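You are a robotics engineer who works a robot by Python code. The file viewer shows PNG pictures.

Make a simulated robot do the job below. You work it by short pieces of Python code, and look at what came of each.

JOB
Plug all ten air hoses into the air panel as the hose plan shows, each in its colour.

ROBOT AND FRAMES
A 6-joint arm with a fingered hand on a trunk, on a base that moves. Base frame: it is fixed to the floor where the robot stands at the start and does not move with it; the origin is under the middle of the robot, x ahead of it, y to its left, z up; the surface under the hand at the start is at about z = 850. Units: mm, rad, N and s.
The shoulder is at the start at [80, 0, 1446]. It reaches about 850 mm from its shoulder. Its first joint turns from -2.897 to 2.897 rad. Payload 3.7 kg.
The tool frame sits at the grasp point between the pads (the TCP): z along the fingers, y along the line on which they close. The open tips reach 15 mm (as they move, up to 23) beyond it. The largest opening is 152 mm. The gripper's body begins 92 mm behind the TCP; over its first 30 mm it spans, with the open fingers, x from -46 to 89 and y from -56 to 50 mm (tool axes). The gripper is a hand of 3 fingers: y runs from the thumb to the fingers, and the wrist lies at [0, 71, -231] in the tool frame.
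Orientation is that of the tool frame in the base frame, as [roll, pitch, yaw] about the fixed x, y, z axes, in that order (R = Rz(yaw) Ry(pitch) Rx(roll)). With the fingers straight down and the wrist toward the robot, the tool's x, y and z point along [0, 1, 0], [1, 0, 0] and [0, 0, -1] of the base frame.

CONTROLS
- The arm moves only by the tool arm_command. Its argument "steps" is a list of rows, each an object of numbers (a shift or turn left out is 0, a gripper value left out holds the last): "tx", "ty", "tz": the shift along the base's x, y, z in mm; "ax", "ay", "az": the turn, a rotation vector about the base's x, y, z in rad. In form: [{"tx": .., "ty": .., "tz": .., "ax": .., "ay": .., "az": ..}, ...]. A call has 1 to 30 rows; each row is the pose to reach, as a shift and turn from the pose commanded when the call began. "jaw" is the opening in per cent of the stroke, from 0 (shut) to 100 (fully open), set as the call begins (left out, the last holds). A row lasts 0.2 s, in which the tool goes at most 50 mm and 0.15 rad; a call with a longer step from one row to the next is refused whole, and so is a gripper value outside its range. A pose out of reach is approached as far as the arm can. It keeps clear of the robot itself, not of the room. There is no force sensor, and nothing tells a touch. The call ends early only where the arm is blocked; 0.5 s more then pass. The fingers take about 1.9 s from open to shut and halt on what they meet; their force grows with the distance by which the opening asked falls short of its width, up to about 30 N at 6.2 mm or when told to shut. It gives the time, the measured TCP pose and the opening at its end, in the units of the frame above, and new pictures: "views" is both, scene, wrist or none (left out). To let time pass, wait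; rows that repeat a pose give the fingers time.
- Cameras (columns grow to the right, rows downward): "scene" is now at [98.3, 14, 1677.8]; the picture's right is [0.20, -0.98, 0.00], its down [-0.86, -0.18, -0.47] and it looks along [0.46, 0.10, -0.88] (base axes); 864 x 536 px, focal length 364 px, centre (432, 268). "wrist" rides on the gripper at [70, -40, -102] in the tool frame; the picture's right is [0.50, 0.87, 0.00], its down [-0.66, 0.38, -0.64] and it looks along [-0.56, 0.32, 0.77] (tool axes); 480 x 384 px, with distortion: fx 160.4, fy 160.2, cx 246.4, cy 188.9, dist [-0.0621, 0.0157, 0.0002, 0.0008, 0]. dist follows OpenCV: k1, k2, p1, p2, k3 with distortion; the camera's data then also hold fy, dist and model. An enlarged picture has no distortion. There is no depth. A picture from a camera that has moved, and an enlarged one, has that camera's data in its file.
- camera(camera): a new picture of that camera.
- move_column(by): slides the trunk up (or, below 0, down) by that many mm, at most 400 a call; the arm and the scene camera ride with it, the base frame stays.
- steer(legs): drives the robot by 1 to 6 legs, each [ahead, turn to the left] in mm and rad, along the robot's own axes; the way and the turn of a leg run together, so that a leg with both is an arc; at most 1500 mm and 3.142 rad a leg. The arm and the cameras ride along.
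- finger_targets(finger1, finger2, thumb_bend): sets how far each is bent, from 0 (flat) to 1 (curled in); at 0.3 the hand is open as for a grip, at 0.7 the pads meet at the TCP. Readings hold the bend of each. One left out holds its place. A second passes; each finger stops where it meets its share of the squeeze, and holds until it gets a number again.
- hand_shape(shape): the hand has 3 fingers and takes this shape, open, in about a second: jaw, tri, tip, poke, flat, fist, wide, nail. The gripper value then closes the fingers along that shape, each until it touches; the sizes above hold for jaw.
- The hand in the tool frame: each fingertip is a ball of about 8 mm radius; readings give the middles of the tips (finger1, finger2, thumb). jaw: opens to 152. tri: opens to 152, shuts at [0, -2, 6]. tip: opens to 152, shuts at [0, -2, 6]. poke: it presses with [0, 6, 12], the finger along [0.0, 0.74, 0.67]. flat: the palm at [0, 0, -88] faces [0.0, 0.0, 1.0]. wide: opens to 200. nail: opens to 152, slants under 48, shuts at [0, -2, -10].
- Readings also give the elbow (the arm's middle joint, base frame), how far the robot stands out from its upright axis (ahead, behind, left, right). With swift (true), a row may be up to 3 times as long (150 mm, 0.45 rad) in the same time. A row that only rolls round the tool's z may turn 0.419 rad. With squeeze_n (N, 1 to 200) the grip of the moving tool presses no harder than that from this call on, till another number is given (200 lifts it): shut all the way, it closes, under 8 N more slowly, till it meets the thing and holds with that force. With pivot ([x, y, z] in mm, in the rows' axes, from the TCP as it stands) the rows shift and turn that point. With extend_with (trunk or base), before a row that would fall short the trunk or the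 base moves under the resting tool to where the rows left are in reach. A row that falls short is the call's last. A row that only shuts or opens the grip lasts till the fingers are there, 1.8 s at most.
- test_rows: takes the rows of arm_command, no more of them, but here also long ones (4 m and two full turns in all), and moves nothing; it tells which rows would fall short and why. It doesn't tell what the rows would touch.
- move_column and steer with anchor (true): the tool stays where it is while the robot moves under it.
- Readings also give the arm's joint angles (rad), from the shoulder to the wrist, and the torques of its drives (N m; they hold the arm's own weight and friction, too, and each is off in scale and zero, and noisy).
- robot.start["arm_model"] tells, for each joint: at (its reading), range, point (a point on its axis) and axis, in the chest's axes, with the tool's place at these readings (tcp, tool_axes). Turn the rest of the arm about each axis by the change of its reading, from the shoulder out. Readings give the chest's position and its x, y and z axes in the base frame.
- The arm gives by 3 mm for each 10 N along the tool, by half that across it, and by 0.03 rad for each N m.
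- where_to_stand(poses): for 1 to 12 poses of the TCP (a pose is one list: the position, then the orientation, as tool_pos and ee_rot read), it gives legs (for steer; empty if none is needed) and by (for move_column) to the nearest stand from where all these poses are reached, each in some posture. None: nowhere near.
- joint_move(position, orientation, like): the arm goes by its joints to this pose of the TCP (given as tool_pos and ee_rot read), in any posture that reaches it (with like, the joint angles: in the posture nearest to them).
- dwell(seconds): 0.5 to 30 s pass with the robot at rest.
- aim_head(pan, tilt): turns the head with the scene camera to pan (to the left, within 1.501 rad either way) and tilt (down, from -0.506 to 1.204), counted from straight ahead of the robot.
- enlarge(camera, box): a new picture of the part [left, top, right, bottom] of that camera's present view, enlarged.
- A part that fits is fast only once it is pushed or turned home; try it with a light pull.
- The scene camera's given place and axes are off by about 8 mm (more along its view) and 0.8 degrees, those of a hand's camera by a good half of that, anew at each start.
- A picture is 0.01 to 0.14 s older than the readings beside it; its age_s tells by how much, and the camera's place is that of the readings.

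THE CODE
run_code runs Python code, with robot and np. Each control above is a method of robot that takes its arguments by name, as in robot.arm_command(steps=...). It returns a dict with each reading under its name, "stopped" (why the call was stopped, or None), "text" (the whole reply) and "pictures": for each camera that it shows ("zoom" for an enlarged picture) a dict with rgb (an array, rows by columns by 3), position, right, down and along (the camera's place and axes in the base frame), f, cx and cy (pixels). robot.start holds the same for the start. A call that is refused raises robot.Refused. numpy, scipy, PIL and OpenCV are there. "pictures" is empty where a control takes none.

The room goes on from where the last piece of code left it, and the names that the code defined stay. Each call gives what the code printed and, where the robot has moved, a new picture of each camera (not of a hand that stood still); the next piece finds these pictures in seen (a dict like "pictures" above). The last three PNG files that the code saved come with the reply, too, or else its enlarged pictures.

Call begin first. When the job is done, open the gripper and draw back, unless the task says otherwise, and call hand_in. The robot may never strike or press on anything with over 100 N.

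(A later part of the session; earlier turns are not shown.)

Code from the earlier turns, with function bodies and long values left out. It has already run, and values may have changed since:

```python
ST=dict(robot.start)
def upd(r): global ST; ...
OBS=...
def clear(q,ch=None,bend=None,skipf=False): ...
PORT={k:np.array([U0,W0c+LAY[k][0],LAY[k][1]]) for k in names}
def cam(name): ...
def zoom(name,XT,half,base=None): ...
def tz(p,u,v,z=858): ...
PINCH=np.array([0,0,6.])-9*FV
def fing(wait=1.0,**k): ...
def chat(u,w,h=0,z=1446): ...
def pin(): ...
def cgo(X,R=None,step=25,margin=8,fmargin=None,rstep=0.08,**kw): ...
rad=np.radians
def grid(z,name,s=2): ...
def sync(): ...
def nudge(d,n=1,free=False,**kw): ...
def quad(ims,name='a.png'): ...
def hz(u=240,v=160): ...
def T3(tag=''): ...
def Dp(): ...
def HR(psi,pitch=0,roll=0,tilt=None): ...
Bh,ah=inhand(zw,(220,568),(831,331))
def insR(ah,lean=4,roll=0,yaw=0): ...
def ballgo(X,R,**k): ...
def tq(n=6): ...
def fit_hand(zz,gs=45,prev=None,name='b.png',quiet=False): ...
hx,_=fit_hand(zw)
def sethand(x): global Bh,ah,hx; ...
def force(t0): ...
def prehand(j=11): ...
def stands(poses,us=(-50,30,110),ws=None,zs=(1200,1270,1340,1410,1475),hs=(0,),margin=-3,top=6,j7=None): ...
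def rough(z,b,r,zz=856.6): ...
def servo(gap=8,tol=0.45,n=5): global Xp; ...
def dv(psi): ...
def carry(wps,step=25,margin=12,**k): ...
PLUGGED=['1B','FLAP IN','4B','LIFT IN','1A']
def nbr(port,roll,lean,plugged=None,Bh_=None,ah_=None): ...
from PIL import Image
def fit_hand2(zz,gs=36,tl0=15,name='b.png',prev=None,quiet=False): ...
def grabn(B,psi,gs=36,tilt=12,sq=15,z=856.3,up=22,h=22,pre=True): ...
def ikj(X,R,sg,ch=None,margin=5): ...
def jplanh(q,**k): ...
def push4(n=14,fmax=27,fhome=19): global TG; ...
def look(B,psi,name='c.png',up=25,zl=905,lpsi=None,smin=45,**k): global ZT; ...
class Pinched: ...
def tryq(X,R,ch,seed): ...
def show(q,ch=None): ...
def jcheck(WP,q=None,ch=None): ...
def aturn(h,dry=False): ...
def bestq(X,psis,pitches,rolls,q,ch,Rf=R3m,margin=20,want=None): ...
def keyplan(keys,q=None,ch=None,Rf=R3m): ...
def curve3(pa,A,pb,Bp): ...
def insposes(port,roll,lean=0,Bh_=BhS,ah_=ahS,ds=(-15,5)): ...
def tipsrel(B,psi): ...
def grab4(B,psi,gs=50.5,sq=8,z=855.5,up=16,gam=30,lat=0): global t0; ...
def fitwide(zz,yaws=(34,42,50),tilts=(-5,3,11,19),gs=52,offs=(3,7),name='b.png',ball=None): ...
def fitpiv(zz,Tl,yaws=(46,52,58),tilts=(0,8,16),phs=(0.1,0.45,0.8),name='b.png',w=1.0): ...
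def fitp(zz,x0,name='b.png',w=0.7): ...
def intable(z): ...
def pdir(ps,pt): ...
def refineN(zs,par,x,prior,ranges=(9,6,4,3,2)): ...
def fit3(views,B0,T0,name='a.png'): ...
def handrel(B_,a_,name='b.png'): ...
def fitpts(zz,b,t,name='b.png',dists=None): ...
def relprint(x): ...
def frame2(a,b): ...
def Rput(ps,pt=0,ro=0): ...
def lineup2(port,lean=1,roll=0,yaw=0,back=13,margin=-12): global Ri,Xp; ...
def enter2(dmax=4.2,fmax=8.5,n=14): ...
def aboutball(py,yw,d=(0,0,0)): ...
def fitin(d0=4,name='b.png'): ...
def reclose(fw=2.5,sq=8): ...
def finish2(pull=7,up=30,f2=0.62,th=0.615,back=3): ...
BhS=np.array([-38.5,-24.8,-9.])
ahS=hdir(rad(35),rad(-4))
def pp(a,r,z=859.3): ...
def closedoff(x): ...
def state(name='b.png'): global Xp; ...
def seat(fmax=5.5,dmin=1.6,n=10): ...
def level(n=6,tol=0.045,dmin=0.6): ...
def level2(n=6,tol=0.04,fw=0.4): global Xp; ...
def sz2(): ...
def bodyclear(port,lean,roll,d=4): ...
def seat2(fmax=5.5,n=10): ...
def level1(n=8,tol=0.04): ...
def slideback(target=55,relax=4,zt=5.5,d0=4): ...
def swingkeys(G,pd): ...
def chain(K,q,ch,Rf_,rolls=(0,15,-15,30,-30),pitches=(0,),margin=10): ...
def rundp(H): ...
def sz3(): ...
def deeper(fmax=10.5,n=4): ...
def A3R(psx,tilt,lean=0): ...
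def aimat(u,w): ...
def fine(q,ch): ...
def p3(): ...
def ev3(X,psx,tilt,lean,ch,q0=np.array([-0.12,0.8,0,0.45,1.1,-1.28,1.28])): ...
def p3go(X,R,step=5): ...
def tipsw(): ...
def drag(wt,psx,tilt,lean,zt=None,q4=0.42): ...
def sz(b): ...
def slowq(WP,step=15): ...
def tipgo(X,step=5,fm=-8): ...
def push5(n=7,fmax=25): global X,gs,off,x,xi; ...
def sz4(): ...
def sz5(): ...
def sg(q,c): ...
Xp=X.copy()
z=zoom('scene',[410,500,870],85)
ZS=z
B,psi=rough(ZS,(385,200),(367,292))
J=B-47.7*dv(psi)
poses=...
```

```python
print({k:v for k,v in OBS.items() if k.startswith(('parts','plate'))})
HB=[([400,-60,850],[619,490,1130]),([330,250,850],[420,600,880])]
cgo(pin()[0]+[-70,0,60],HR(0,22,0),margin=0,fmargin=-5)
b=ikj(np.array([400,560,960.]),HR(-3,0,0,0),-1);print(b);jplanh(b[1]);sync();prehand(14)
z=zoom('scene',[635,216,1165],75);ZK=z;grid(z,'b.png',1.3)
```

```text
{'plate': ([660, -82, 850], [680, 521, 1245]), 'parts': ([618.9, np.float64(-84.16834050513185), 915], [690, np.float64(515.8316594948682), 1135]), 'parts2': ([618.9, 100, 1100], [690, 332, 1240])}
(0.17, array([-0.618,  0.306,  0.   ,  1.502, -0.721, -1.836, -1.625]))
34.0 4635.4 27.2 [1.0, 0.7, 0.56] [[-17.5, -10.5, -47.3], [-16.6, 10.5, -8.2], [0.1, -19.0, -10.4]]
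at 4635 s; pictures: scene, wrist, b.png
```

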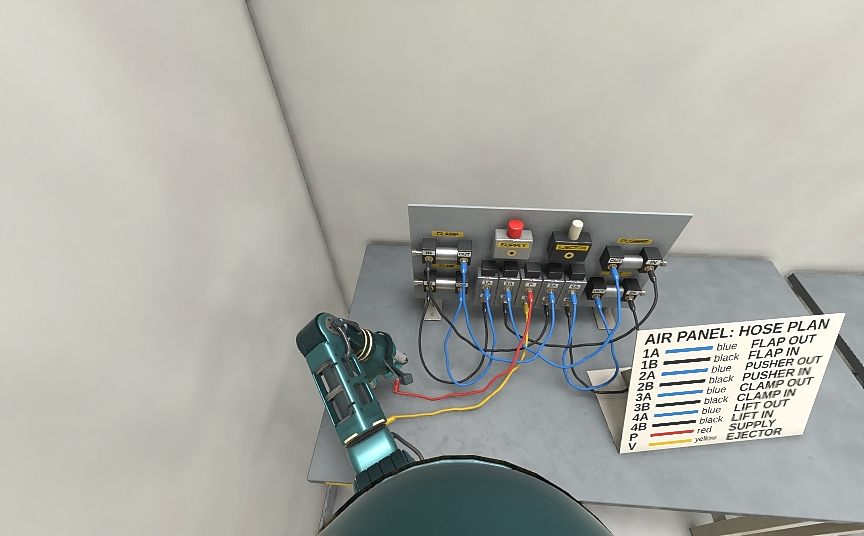

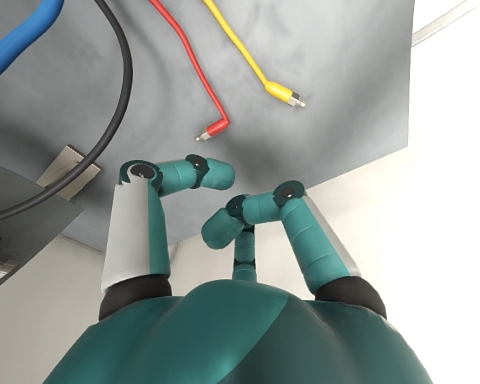

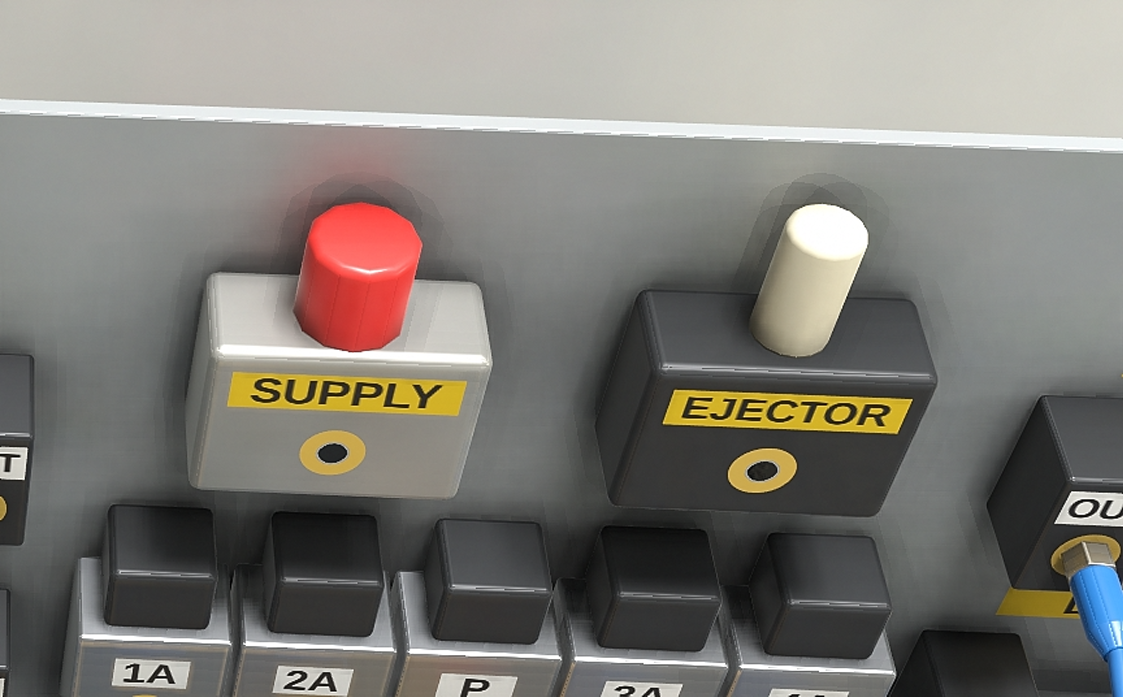

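```python
B,psi=look(B,psi,up=20);J=B-47.7*dv(psi)
s=grabn(B,psi,gs=26,tilt=0,sq=10,z=856.8,up=6,h=25,pre=False)
J2=np.array([388,546,863.]);ims=[]
for f,ps in ((0.33,18),(0.66,38),(1,58)):
    Jx=J*(1-f)+J2*f;Jx[2]=863;cgo(Jx+21.7*dv(rad(ps)),HR(ps,0,0,0),step=5,rstep=0.06,fmargin=-8)
upd(robot.dwell(seconds=0.5));ims=[cam('wrist')['rgb'],hz(240,185)['rgb']];quad(ims,'c.png')
```

```text
table fit [449.2 526.4 856.6] psi -3.7 pitch 1.8 score 59
dz [ 0.7 -0.2 -0.1]
26.2 4640.6 6.7 [0.83, 0.72, 0.59] [[-6.2, -2.0, -19.5], [-13.9, 8.3, -9.8], [-0.1, -14.0, -9.8]]
25.3 4641.6 1.4 [0.85, 0.72, 0.59] [[-7.1, -3.4, -20.8], [-13.7, 8.3, -9.5], [0.4, -12.7, -9.7]]
25.3 4645.3 26.8 [1.0, 0.72, 0.6] [[-19.1, -11.7, -47.6], [-13.7, 8.3, -9.5], [0.4, -12.7, -9.7]]
hand fit [-26.7 -15.6  -7.6] yaw 31.4 tilt -3.7 gs 23.9 off [ 0.3 -0.9  3.5] score 38
at 4651 s; pictures: scene, wrist, a.png, b.png, c.png
```

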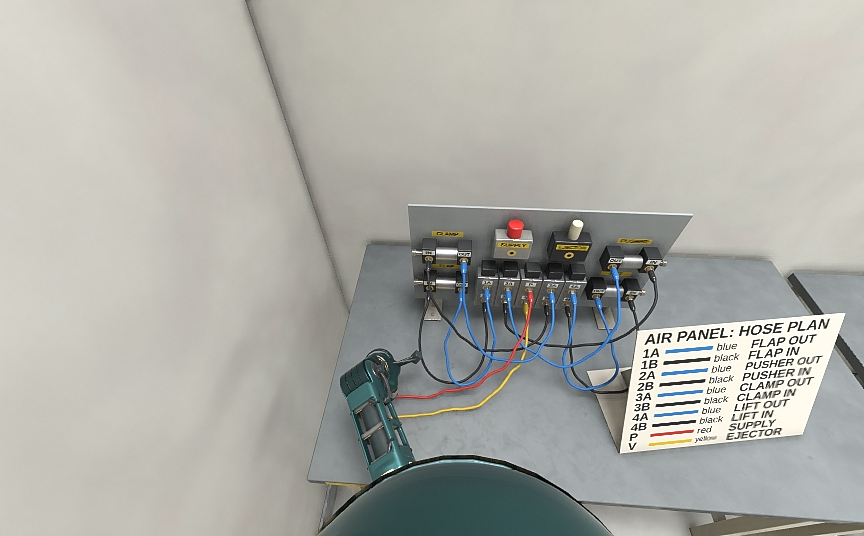

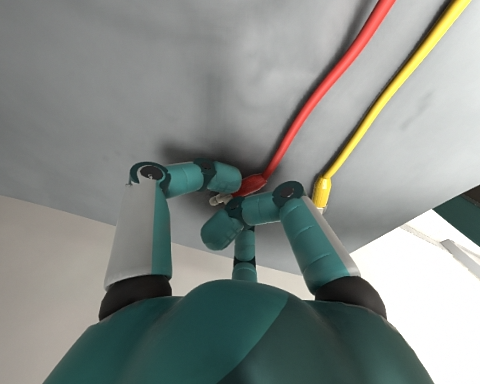

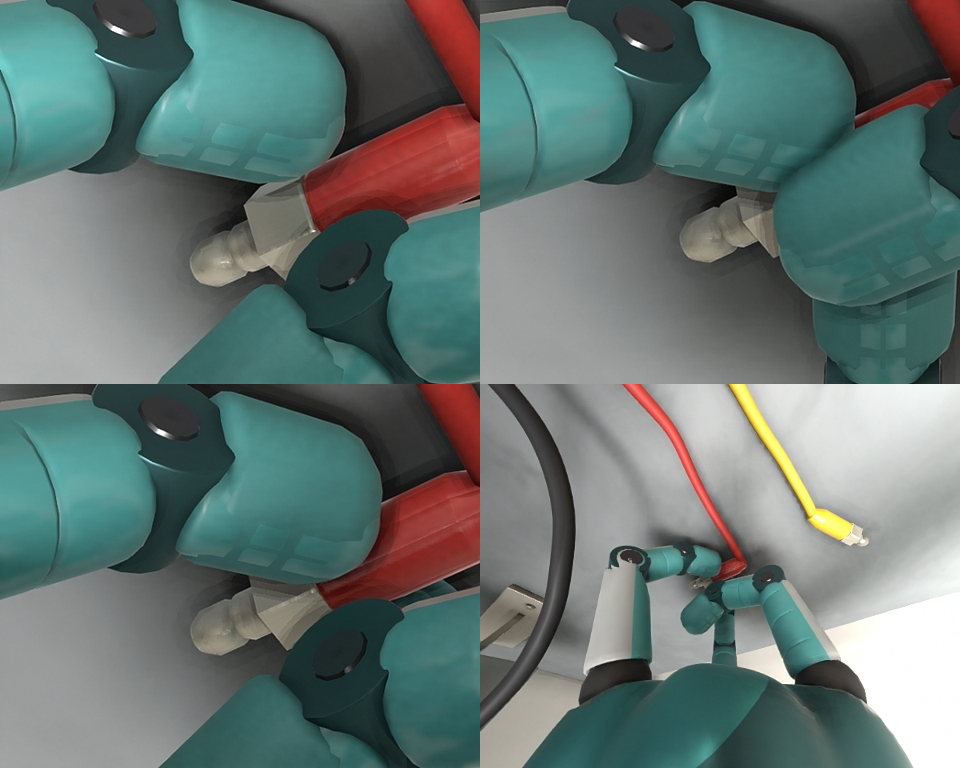

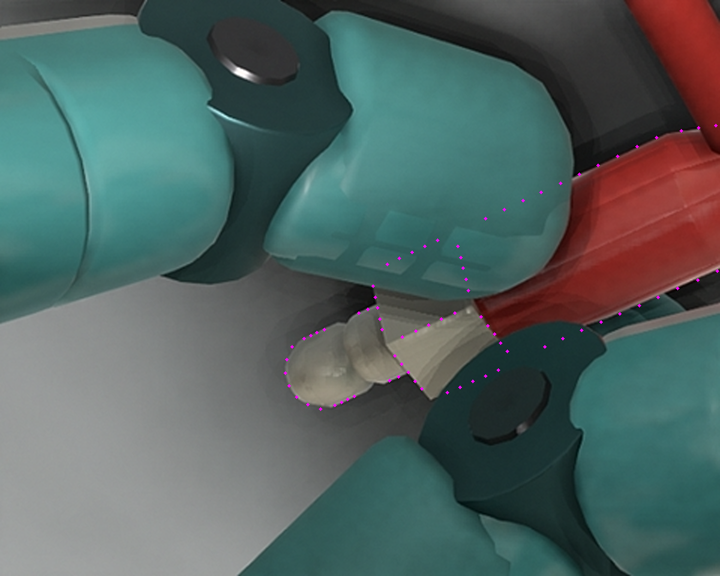

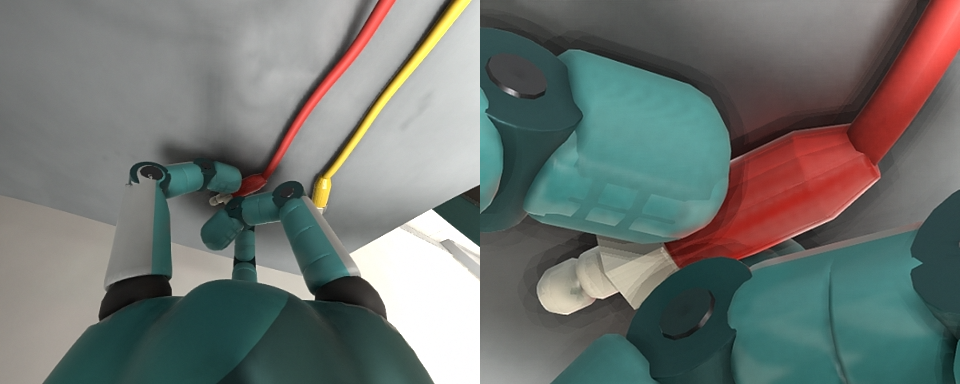

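```python
X,R=pin();nudge([0,0,857.3-X[2]],2);fing(finger2=0.65,thumb_bend=0.58,wait=0.8);nudge([0,0,30],3);prehand(14)
psi=rad(58);B=J2+47.7*dv(psi);B[2]=856.6
B,psi=look(B,psi,up=5)
```

```text
33.9 4658.1 27.6 [1.0, 0.7, 0.56] [[-17.9, -10.9, -47.4], [-16.9, 9.8, -10.2], [0.7, -19.2, -9.8]]
table fit [413.1 583.5 855.9] psi 62.1 pitch 2.4 score 84
at 4659 s; pictures: scene, wrist, c.png
```

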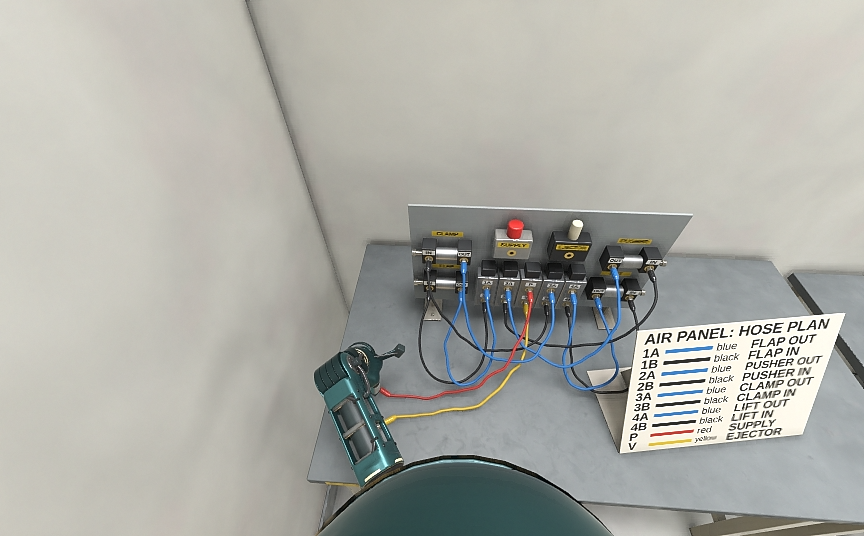

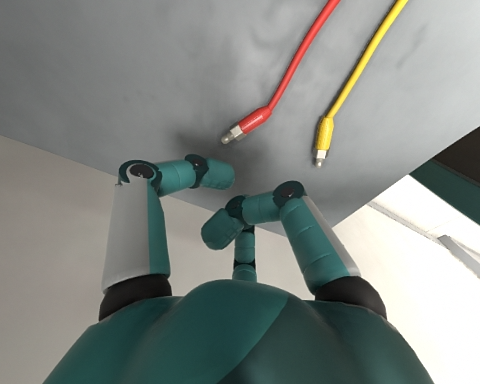

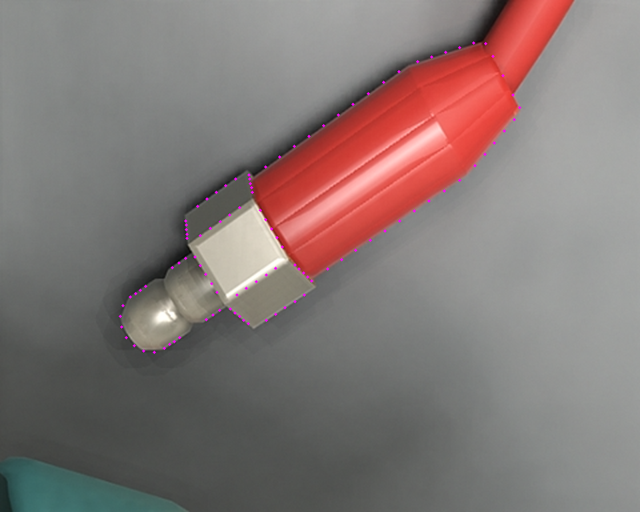

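```python
s=grabn(B,psi,gs=39.5,tilt=0,sq=15,z=856.6,up=22,h=25,pre=False);print(Dp());assert s>35 and Dp()>22
carry([((375,530,930),62,5,0),((355,490,1030),58,15,0),((385,420,1125),40,20,0)],margin=10)
T3(Dp());s=fit_hand2(hz(218,192),39,0,prev=hx)
```

```text
dz [1.1 0.9 1.4]
25.9 4662.8 5.5 [0.83, 0.72, 0.6] [[-4.7, -3.4, -20.6], [-14.2, 7.8, -9.9], [0.8, -13.3, -8.9]]
24.2 4663.7 1.8 [0.86, 0.72, 0.6] [[-11.5, -5.8, -22.5], [-13.8, 7.7, -9.6], [0.3, -11.9, -10.7]]
24.8 4666.5 25.5 [1.0, 0.72, 0.94] [[-18.6, -11.1, -47.7], [-14.1, 8.0, -10.0], [0.6, -11.9, -10.8]]
hand fit [-37.6 -24.2  -8.6] yaw 35.4 tilt -3.7 gs 37.9 off [-0.1 -0.4  4.3] score 50
24.8
[([375.0, 530.0, 930.0], 62, 5, 0, 0.28), ([355.0, 490.0, 1030.0], 58, 15, 0, 0.17), ([385.0, 420.0, 1125.0], 40, 20, 0, 0.08)] [-0.    0.02  0.    2.49 -0.05 -1.59 -2.72]
24.8 4669.5 25.6 [1.0, 0.72, 0.94] [[-18.6, -11.1, -47.7], [-14.1, 8.0, -10.0], [0.6, -11.9, -10.8]]
hand fit [-38.9 -24.   -7.3] yaw 35.9 tilt -3.8 gs 38.7 off [-0.9  0.6  5.6] score 47
at 4670 s; pictures: scene, wrist, a.png, b.png
```

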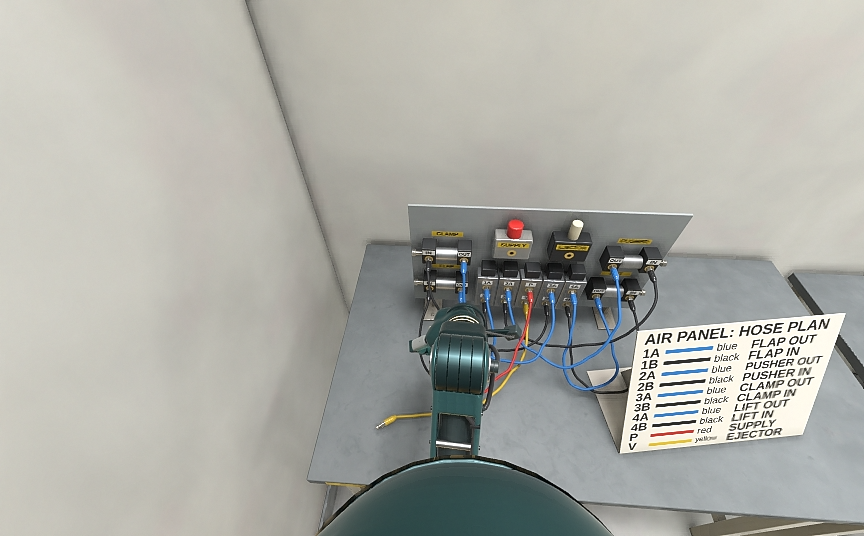

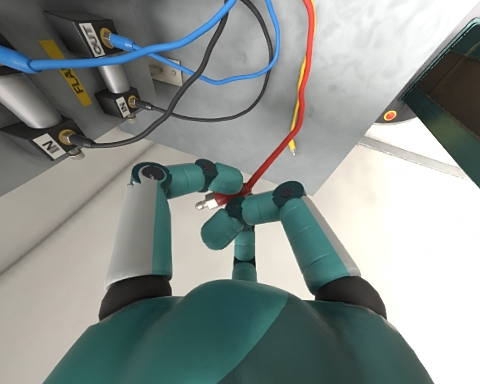

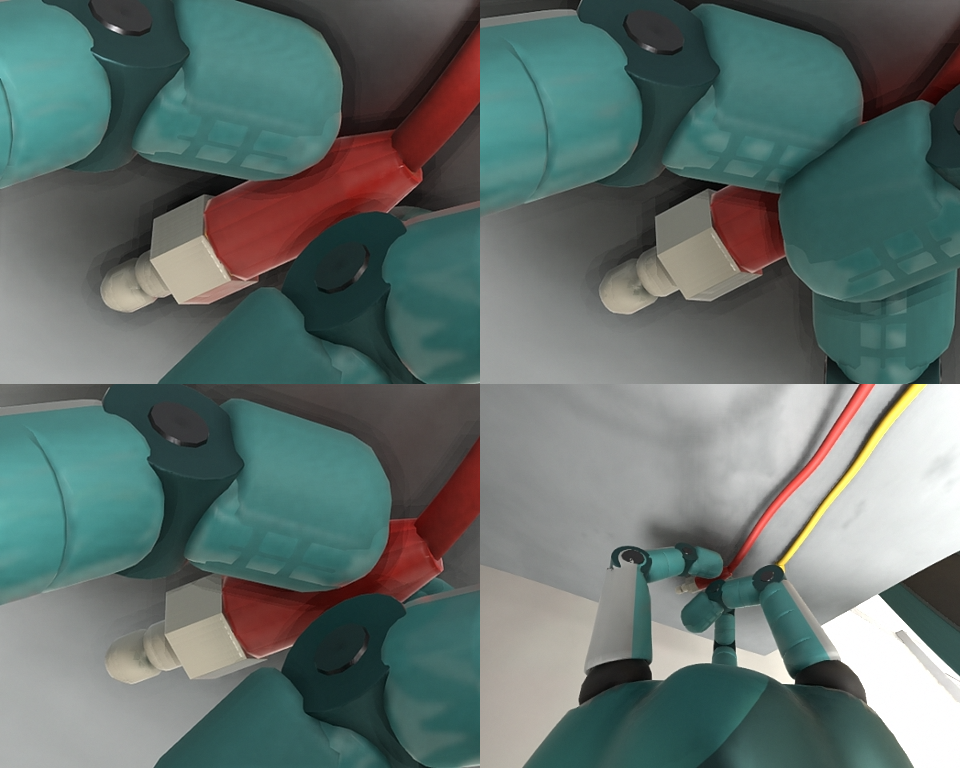

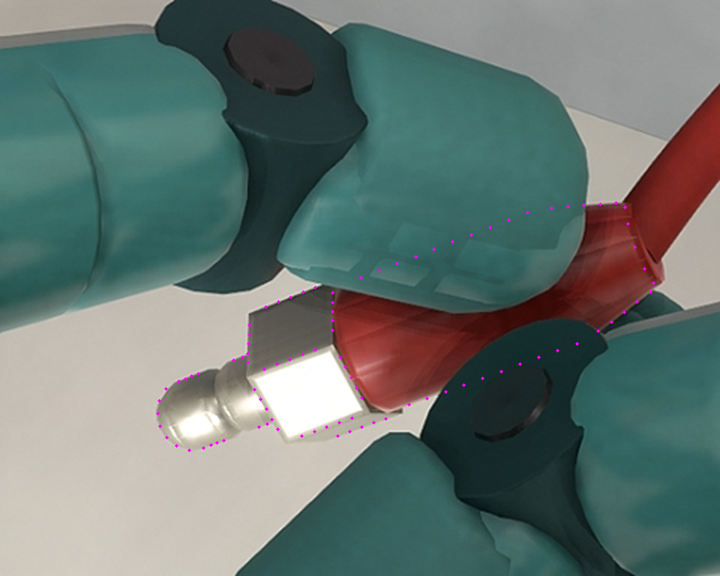

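```python
carry([((455,345,1155),20,16,0),((525,281,1145),3,8,0)],margin=10)
x,s=fit_hand(hz(218,192),prev=hx);sethand(x);print(np.round(ST['joint angles'],2))
for ln in (0,3,6): print(ln,bodyclear('SUPPLY',ln,0),nbr('SUPPLY',0,ln))
Image.fromarray(hz(250,185)['rgb']).save('a.png')
```

```text
[([455.0, 345.0, 1155.0], 20, 16, 0, 0.17), ([525.0, 281.0, 1145.0], 3, 8, 0, 0.28)] [ 0.12  0.56  0.    1.8  -0.49 -1.7  -2.47]
hand fit [-37.4 -24.4  -8.9] yaw 36.0 tilt -3.5 gs 37.8 off [-0.1 -0.2  3.9] score 53
[ 0.12  0.56  0.    1.79 -0.49 -1.7  -2.48]
0 ((-6.6, 'parts2', 37), (-6.6, 'parts2', 37), 0.42) (59.1, 'CLAMP OUT', 11)
3 ((-1.3, 'parts2', 37), (-1.3, 'parts2', 37), 0.45) (58.3, 'CLAMP OUT', 11)
6 ((4.1, 'parts2', 37), (2.0, 'parts2', 30), 0.48) (57.4, 'CLAMP OUT', 11)
at 4672 s; pictures: scene, wrist, b.png, a.png
```

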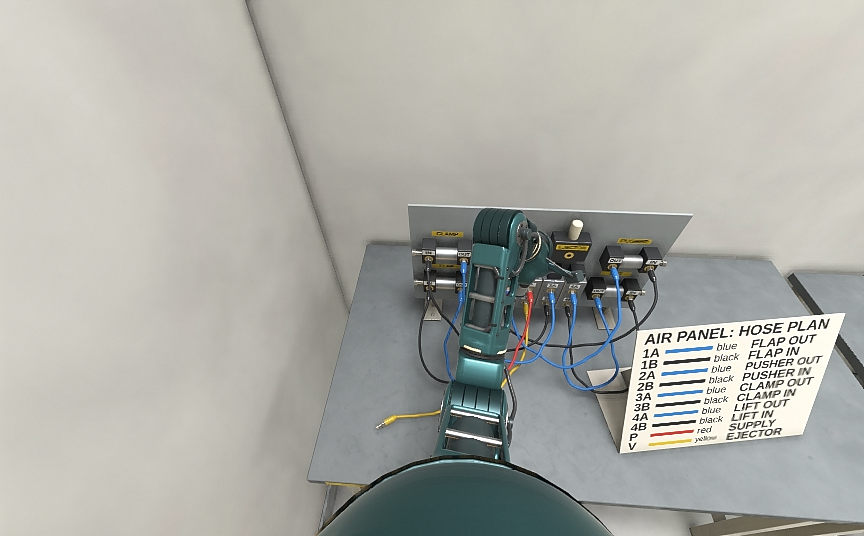

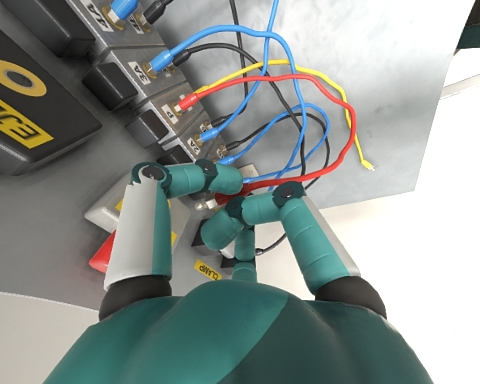

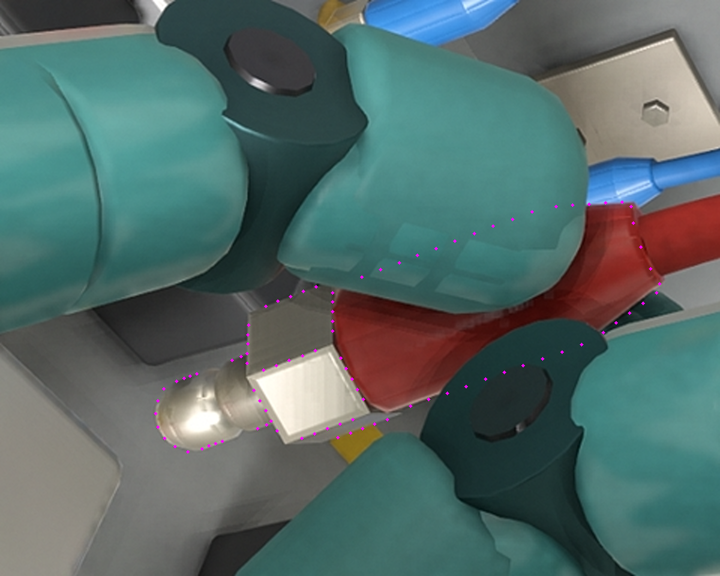

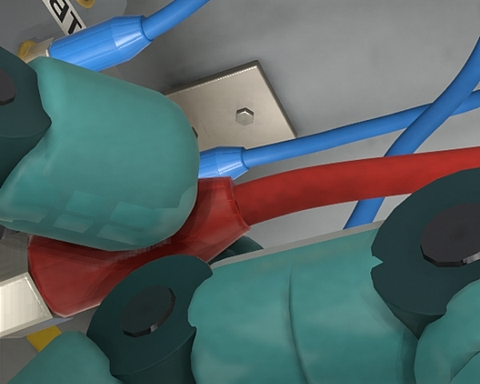

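```python
Ri=insR(ah,5,0,0);ballgo(PORT['SUPPLY']+[-28,0,3],Ri,step=10,margin=-12,fmargin=-25)
lineup2('SUPPLY',5,0,0,13);tq0=tq(2);print(servo(),Xp.round(1),PORT['SUPPLY'].round(1));quad([hz(205,200)['rgb'],cam('wrist')['rgb']],'c.png')
r=seat2();x,X,xi,gs,off=fitin(1,'a.png')
```

```text
ring [ 618.3  276.8 1133.2] 48
hand fit [-37.1 -24.4  -9.1] yaw 35.6 tilt -3.5 gs 37.6 off [ 0.2 -0.6  3.6] score 54
dir [0.99 0.   0.15]
servo err [0.2 1.  0. ]
servo err [0.2 1.1 0. ]
servo err [0.1 0.4 0. ]
True [ 618.2  278.8 1133.3] [ 618.9  277.8 1134.9]
depth ([-2.1, -0.7, 0.4], 53) cmd [-1.9 -0.9  0.3] dir [ 0.98 -0.03  0.17] s 52 F [1. 1. 1.] D 24.8
depth ([-1.6, -0.5, 0.2], 50) cmd [-0.8 -1.  -0. ] dir [ 0.99 -0.02  0.14] s 48 F [1. 0. 0.] D 23.7
depth ([-1.3, -0.5, 0.3], 46) cmd [ 0.4 -0.9  0.9] dir [ 0.98 -0.03  0.17] s 49 F [5. 0. 1.] D 23.7
depth ([-1.1, -0.4, 0.2], 50) cmd [ 1.8 -1.   0.5] dir [ 0.99 -0.03  0.17] s 47 F [6. 0. 1.] D 23.7
in [-0.74 -0.03  0.18  0.31] score 43 gs 37.5 lat -0.0 z 4.7 off(world) [ 0.8 -0.3 -4.6] ring [ 2.9 -0.6  0.3] D 23.7
at 4681 s; pictures: scene, wrist, c.png, b.png, a.png
```

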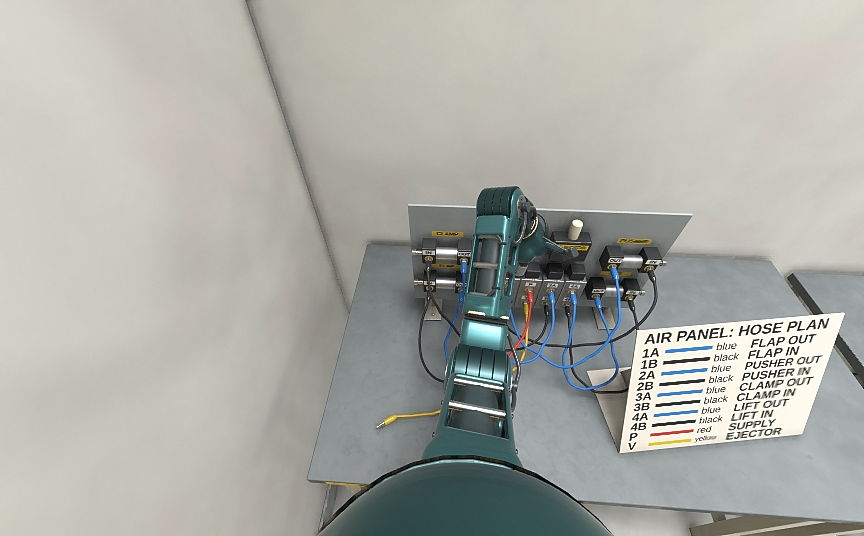

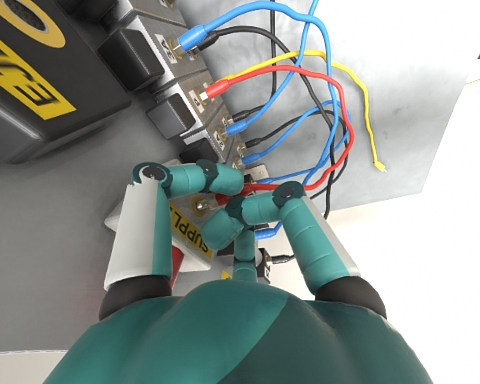

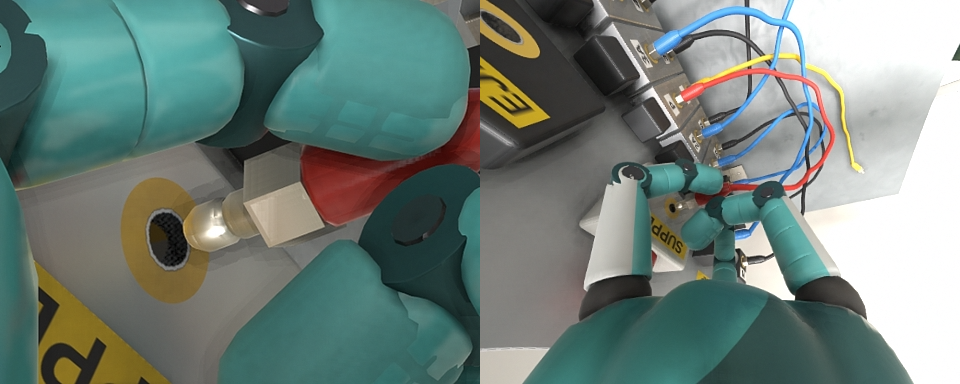

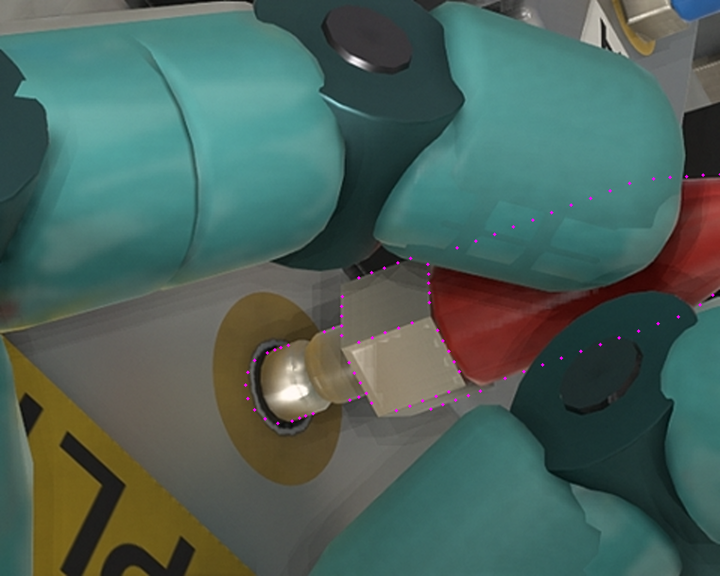

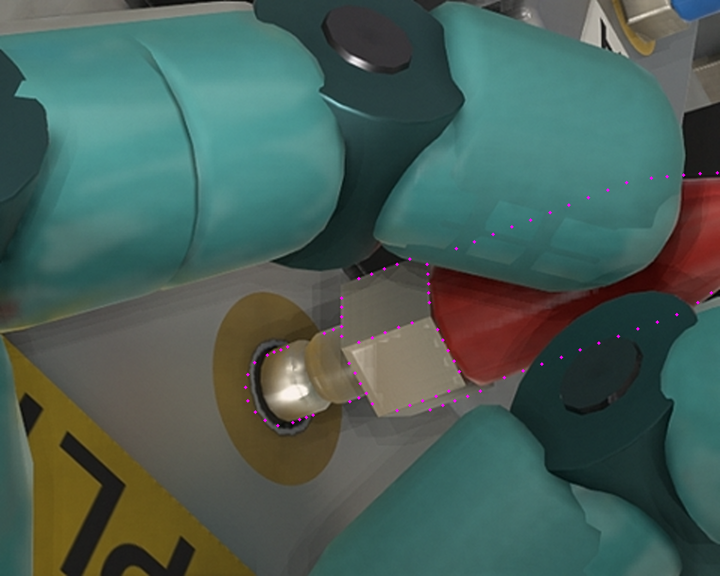

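```python
x,X,xi=level1()
if xi[0]>2.0: xi=deeper(fmax=10.5,n=4)
```

```text
in [-0.87 -0.02  0.18  0.31] score 45 gs 37.4 lat -0.3 z 4.4 off(world) [ 0.8 -0.6 -4.3] ring [ 2.9 -0.6  0.3] D 23.7
in [-0.07 -0.04  0.17  0.31] score 45 gs 37.6 lat 0.6 z 5.3 off(world) [ 0.9  0.3 -5.3] ring [ 2.6 -0.8  0.8] D 23.7
[ 7. -1.  0.]
in [ 0.64 -0.04  0.15  0.31] score 46 gs 38.1 lat 1.7 z 6.5 off(world) [ 1.   1.3 -6.4] ring [ 2.6 -0.8  1. ] D 24.1
[ 6. -0.  1.]
in [ 0.83 -0.03  0.11  0.3 ] score 40 gs 38.4 lat 1.6 z 6.3 off(world) [ 0.7  1.2 -6.3] ring [ 2.7 -1.1  1.3] D 24.1
[ 5. -0.  2.]
in [ 1.14 -0.01  0.06  0.3 ] score 37 gs 38.9 lat 2.0 z 6.6 off(world) [ 0.4  1.6 -6.6] ring [ 3.2 -0.8  0.8] D 24.1
[ 4. -1.  3.]
in [1.56 0.01 0.03 0.28] score 36 gs 38.6 lat 1.8 z 6.4 off(world) [ 0.2  1.4 -6.4] ring [ 2.8 -0.2  1.5] D 24.1
[ 4. -1.  2.]
at 4684 s; pictures: scene, wrist, b.png
```

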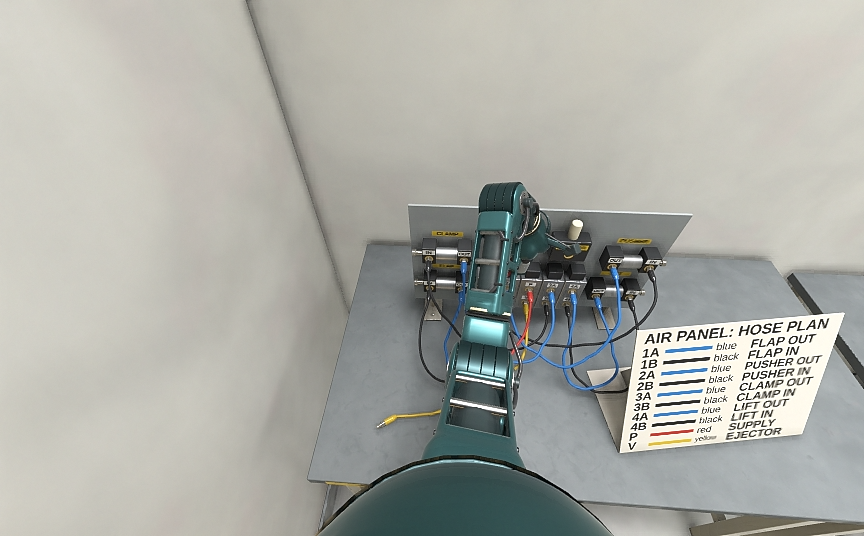

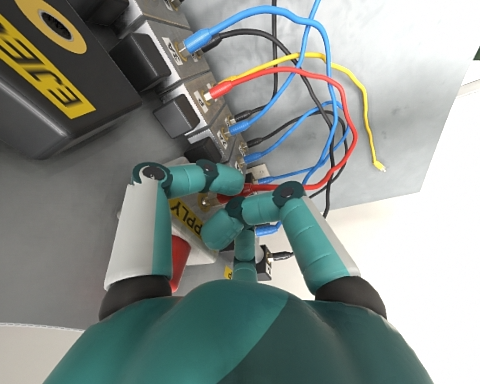

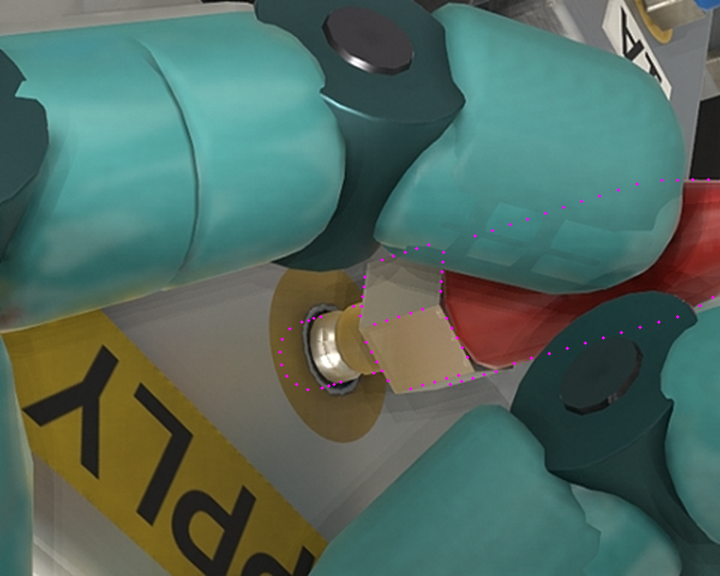

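```python
xi=deeper(fmax=10,n=5)
```

```text
in [ 3.14  0.04 -0.    0.29] score 34 gs 38.0 lat 1.1 z 5.3 off(world) [-0.   0.7 -5.3] ring [2.3 0.1 1.4] D 24.1
[ 4. -0.  2.]
in [4.   0.04 0.01 0.28] score 35 gs 37.9 lat 1.3 z 5.4 off(world) [ 0.   1.  -5.4] ring [3.2 0.3 1.8] D 24.1
[ 7. -0.  2.]
in [4.57 0.   0.01 0.28] score 33 gs 37.6 lat 1.9 z 5.7 off(world) [ 0.   1.6 -5.7] ring [ 4.2 -0.4  1.3] D 24.1
[8. 0. 2.]
in [4.74 0.   0.   0.27] score 31 gs 37.2 lat 2.3 z 6.1 off(world) [ 0.   2.  -6.1] ring [5.3 0.1 0.8] D 24.1
[10.  0.  1.]
in [ 8.22  0.13 -0.25  0.35] score 16 gs 34.2 lat -2.2 z -1.4 off(world) [ 0.6 -2.1  1.4] ring [0. 0. 0.] D 24.1
[9. 0. 2.]
at 4687 s; pictures: scene, wrist, c.png
```

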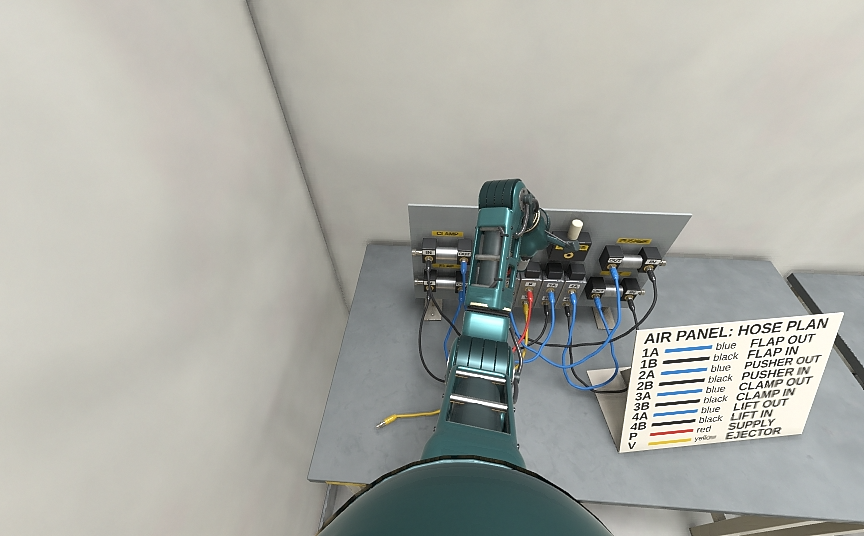

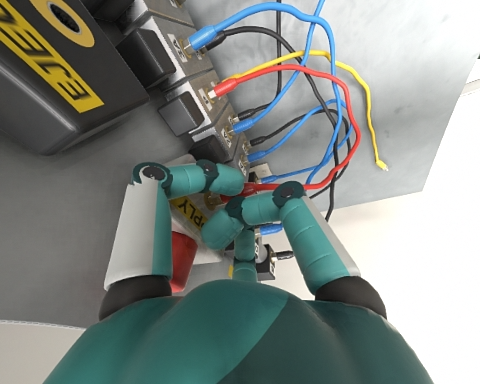

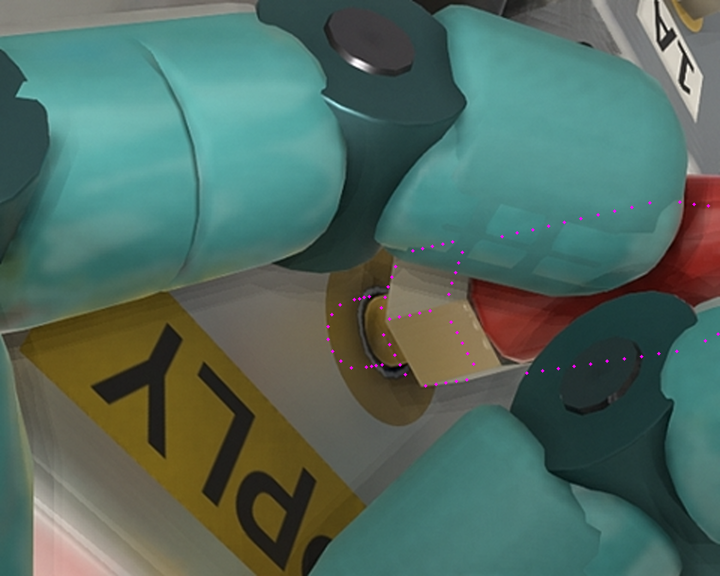

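```python
sethand(np.array([-36.8,-24.0,-5.0,rad(35.6),rad(2),0.28]))
nudge([-6.5,0,-0.5],2);x,X,xi,gs,off=fitin(5,'c.png');print(force(tq0).round(0));sethand(x);x,X,xi,gs,off=fitin(5,'c.png')
```

```text
in [ 5.17 -0.01  0.02  0.29] score 33 gs 36.8 lat 2.8 z 7.2 off(world) [ 0.2  2.4 -7.2] ring [0. 0. 0.] D 24.1
[-2.  0.  2.]
in [ 5.15 -0.01  0.02  0.29] score 33 gs 36.8 lat 2.8 z 7.1 off(world) [ 0.2  2.4 -7.1] ring [0. 0. 0.] D 24.1
at 4688 s; pictures: scene, wrist, c.png
```

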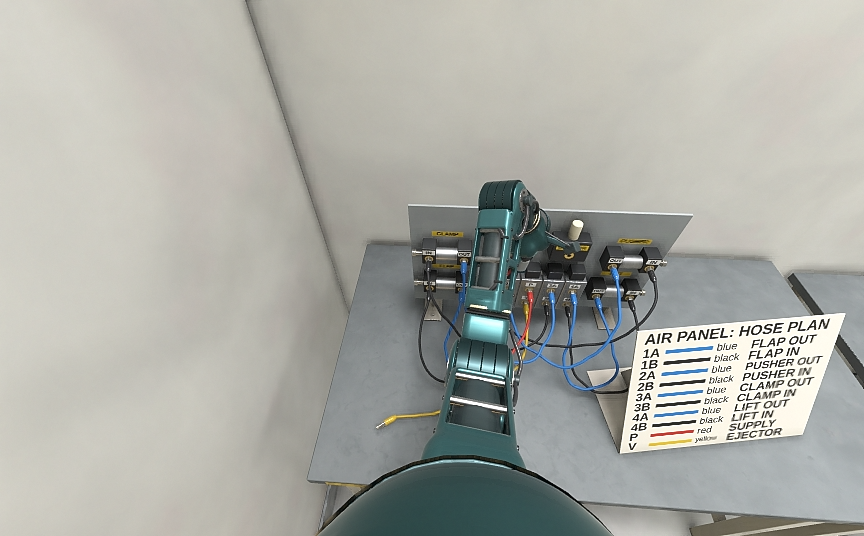

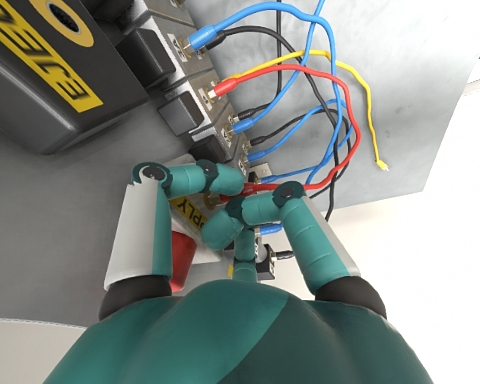

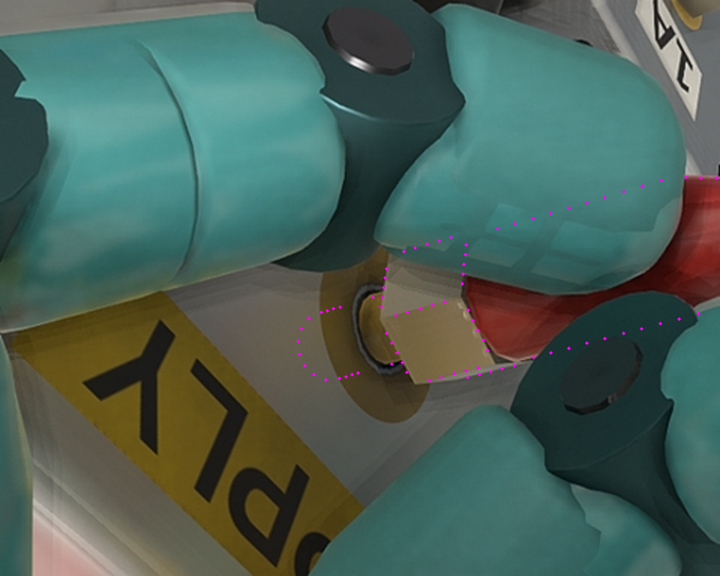

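```python
ok=slideback(relax=0,d0=5,zt=5);print(ok);Image.fromarray(hz(250,185)['rgb']).save('c.png')
```

```text
in [4.73 0.02 0.02 0.28] score 33 gs 35.5 lat 0.8 z 5.1 off(world) [ 0.1  0.6 -5.1] ring [-0.2 -0.8  1.5] D 23.9
in [4.7  0.02 0.04 0.29] score 35 gs 37.3 lat 0.9 z 6.4 off(world) [ 0.2  0.8 -6.4] ring [-0.8 -0.1  1.1] D 24.8
in [4.57 0.03 0.04 0.28] score 36 gs 40.5 lat 0.7 z 5.5 off(world) [ 0.2  0.3 -5.5] ring [-0.4  0.   1. ] D 25.3
in [4.68 0.01 0.03 0.28] score 33 gs 45.6 lat 1.5 z 6.7 off(world) [ 0.2  1.1 -6.7] ring [ 1.3 -0.3  0.3] D 23.8
in [4.59 0.01 0.04 0.28] score 36 gs 45.8 lat 1.3 z 6.3 off(world) [ 0.2  0.8 -6.3] ring [-1.3 -0.5  0.3] D 23.8
in [4.44 0.02 0.05 0.31] score 42 gs 51.0 lat 0.4 z 5.6 off(world) [ 0.3 -0.1 -5.6] ring [-0.1 -0.7  1.5] D 22.1
in [4.74 0.01 0.07 0.32] score 42 gs 53.6 lat 1.2 z 7.3 off(world) [ 0.5  0.7 -7.3] ring [-0.3 -0.5  0.6] D 22.1
in [4.36 0.03 0.05 0.31] score 47 gs 55.5 lat 0.2 z 5.1 off(world) [ 0.3 -0.2 -5.1] ring [ 0.1 -0.6  1.3] D 22.1
[-0. -0. -0.] [[-18.6, -11.1, -47.7], [-12.3, 8.3, -10.3], [0.1, -9.9, -12.0]]
True
at 4696 s; pictures: scene, wrist, a.png, b.png, c.png
```

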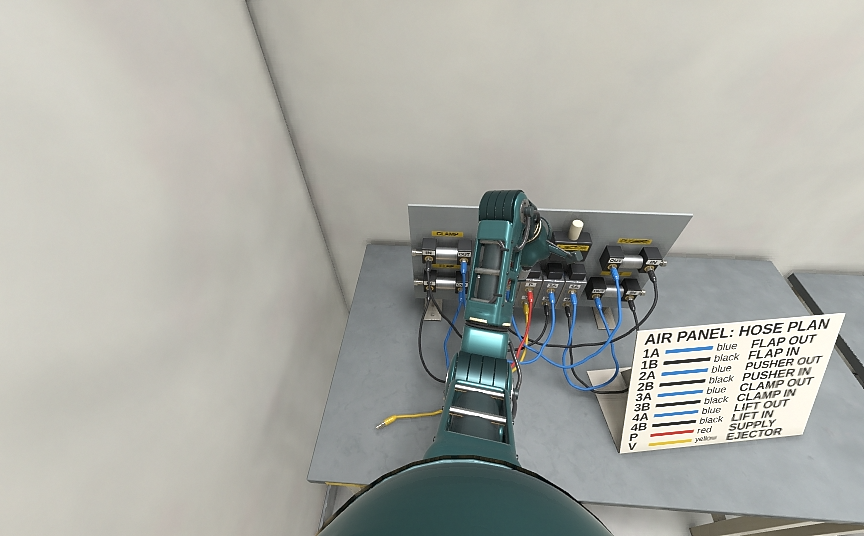

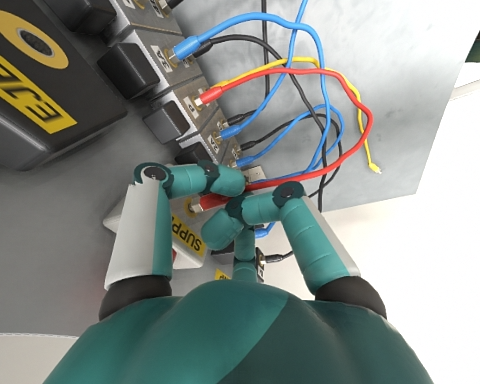

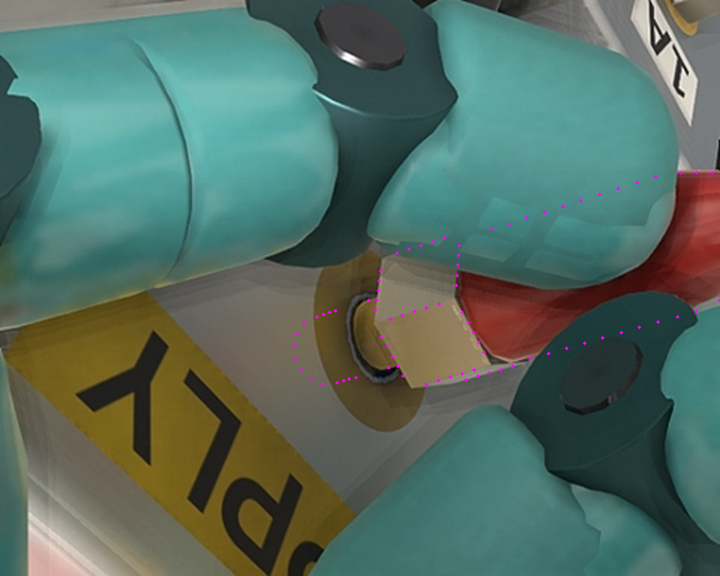

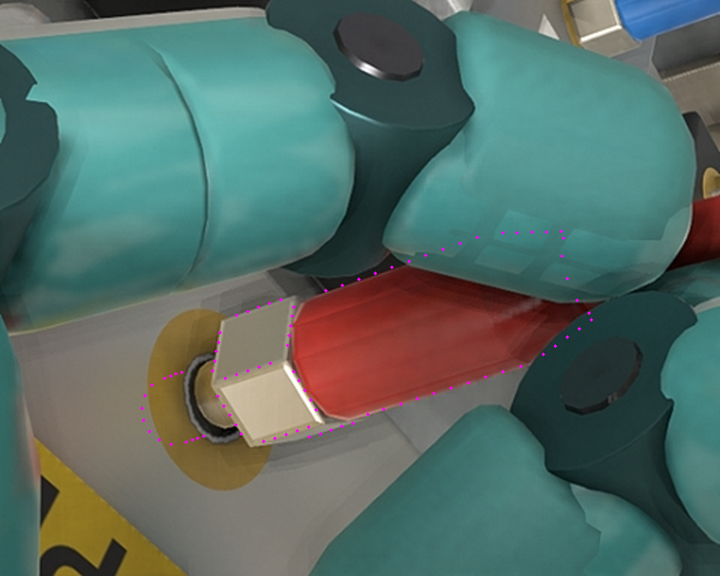

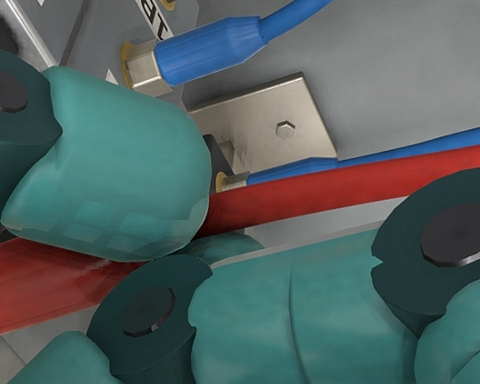

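```python
nudge([0,0.5,0.5]);reclose(fw=2,sq=10)
x,X,xi=level2(n=7,tol=0.045)
if xi[0]>2 and abs(xi[2])<0.06 and Dp()<19:
    Xp=X.copy();ok=push4(n=12,fmax=25,fhome=17)
```

```text
18.5 4697.0 0.0 [0.84, 0.73, 0.63] [[-8.4, -4.8, -18.8], [-10.7, 6.5, -7.6], [-0.1, -8.6, -7.0]]
17.1 4700.0 30.1 [0.99, 0.72, 0.65] [[-19.1, -10.9, -45.7], [-9.5, 6.4, -7.3], [0.2, -7.4, -4.5]]
in [4.55 0.01 0.09 0.32] score 38 gs 54.8 lat 0.0 z 3.8 off(world) [ 0.3  0.6 -3.7] ring [ 0.2 -0.9  0.1] D 17.1
in [4.14 0.03 0.07 0.31] score 39 gs 54.3 lat -0.8 z 2.9 off(world) [ 0.2 -0.6 -2.9] ring [ 0.6 -0.1  0.9] D 18.0
[ 2.  0. -1.]
in [4.59 0.   0.08 0.22] score 30 gs 54.6 lat -0.2 z 4.5 off(world) [ 0.3  0.3 -4.5] ring [0.9 0.2 1.4] D 18.0
[2. 1. 1.]
in [4.   0.01 0.   0.33] score 29 gs 54.0 lat -0.9 z 2.7 off(world) [ 0.  -0.6 -2.7] ring [ 1.2 -0.4  0.9] D 18.0
[2. 0. 1.]
6:[4.8, 0.4, 0.1]/32 F5 D18.0
8:[4.8, 0.2, 0.1]/32 F8 D18.0
10:[5.3, 0.0, 0.0]/32 F11 D18.0
12:[6.3, -0.3, -0.0]/32 F14 D18.0
14:[6.8, -0.2, -0.4]/32 F14 D18.0
16:[10.5, 1.1, -0.6]/17 F13 D18.0
18:[11.7, 1.0, -0.6]/19 F15 D18.0
20:[24.1, 4.5, -0.6]/15 F17 D18.0
NOT home [ 0.3 -0.2]
at 4706 s; pictures: scene, wrist, b.png, a.png
```

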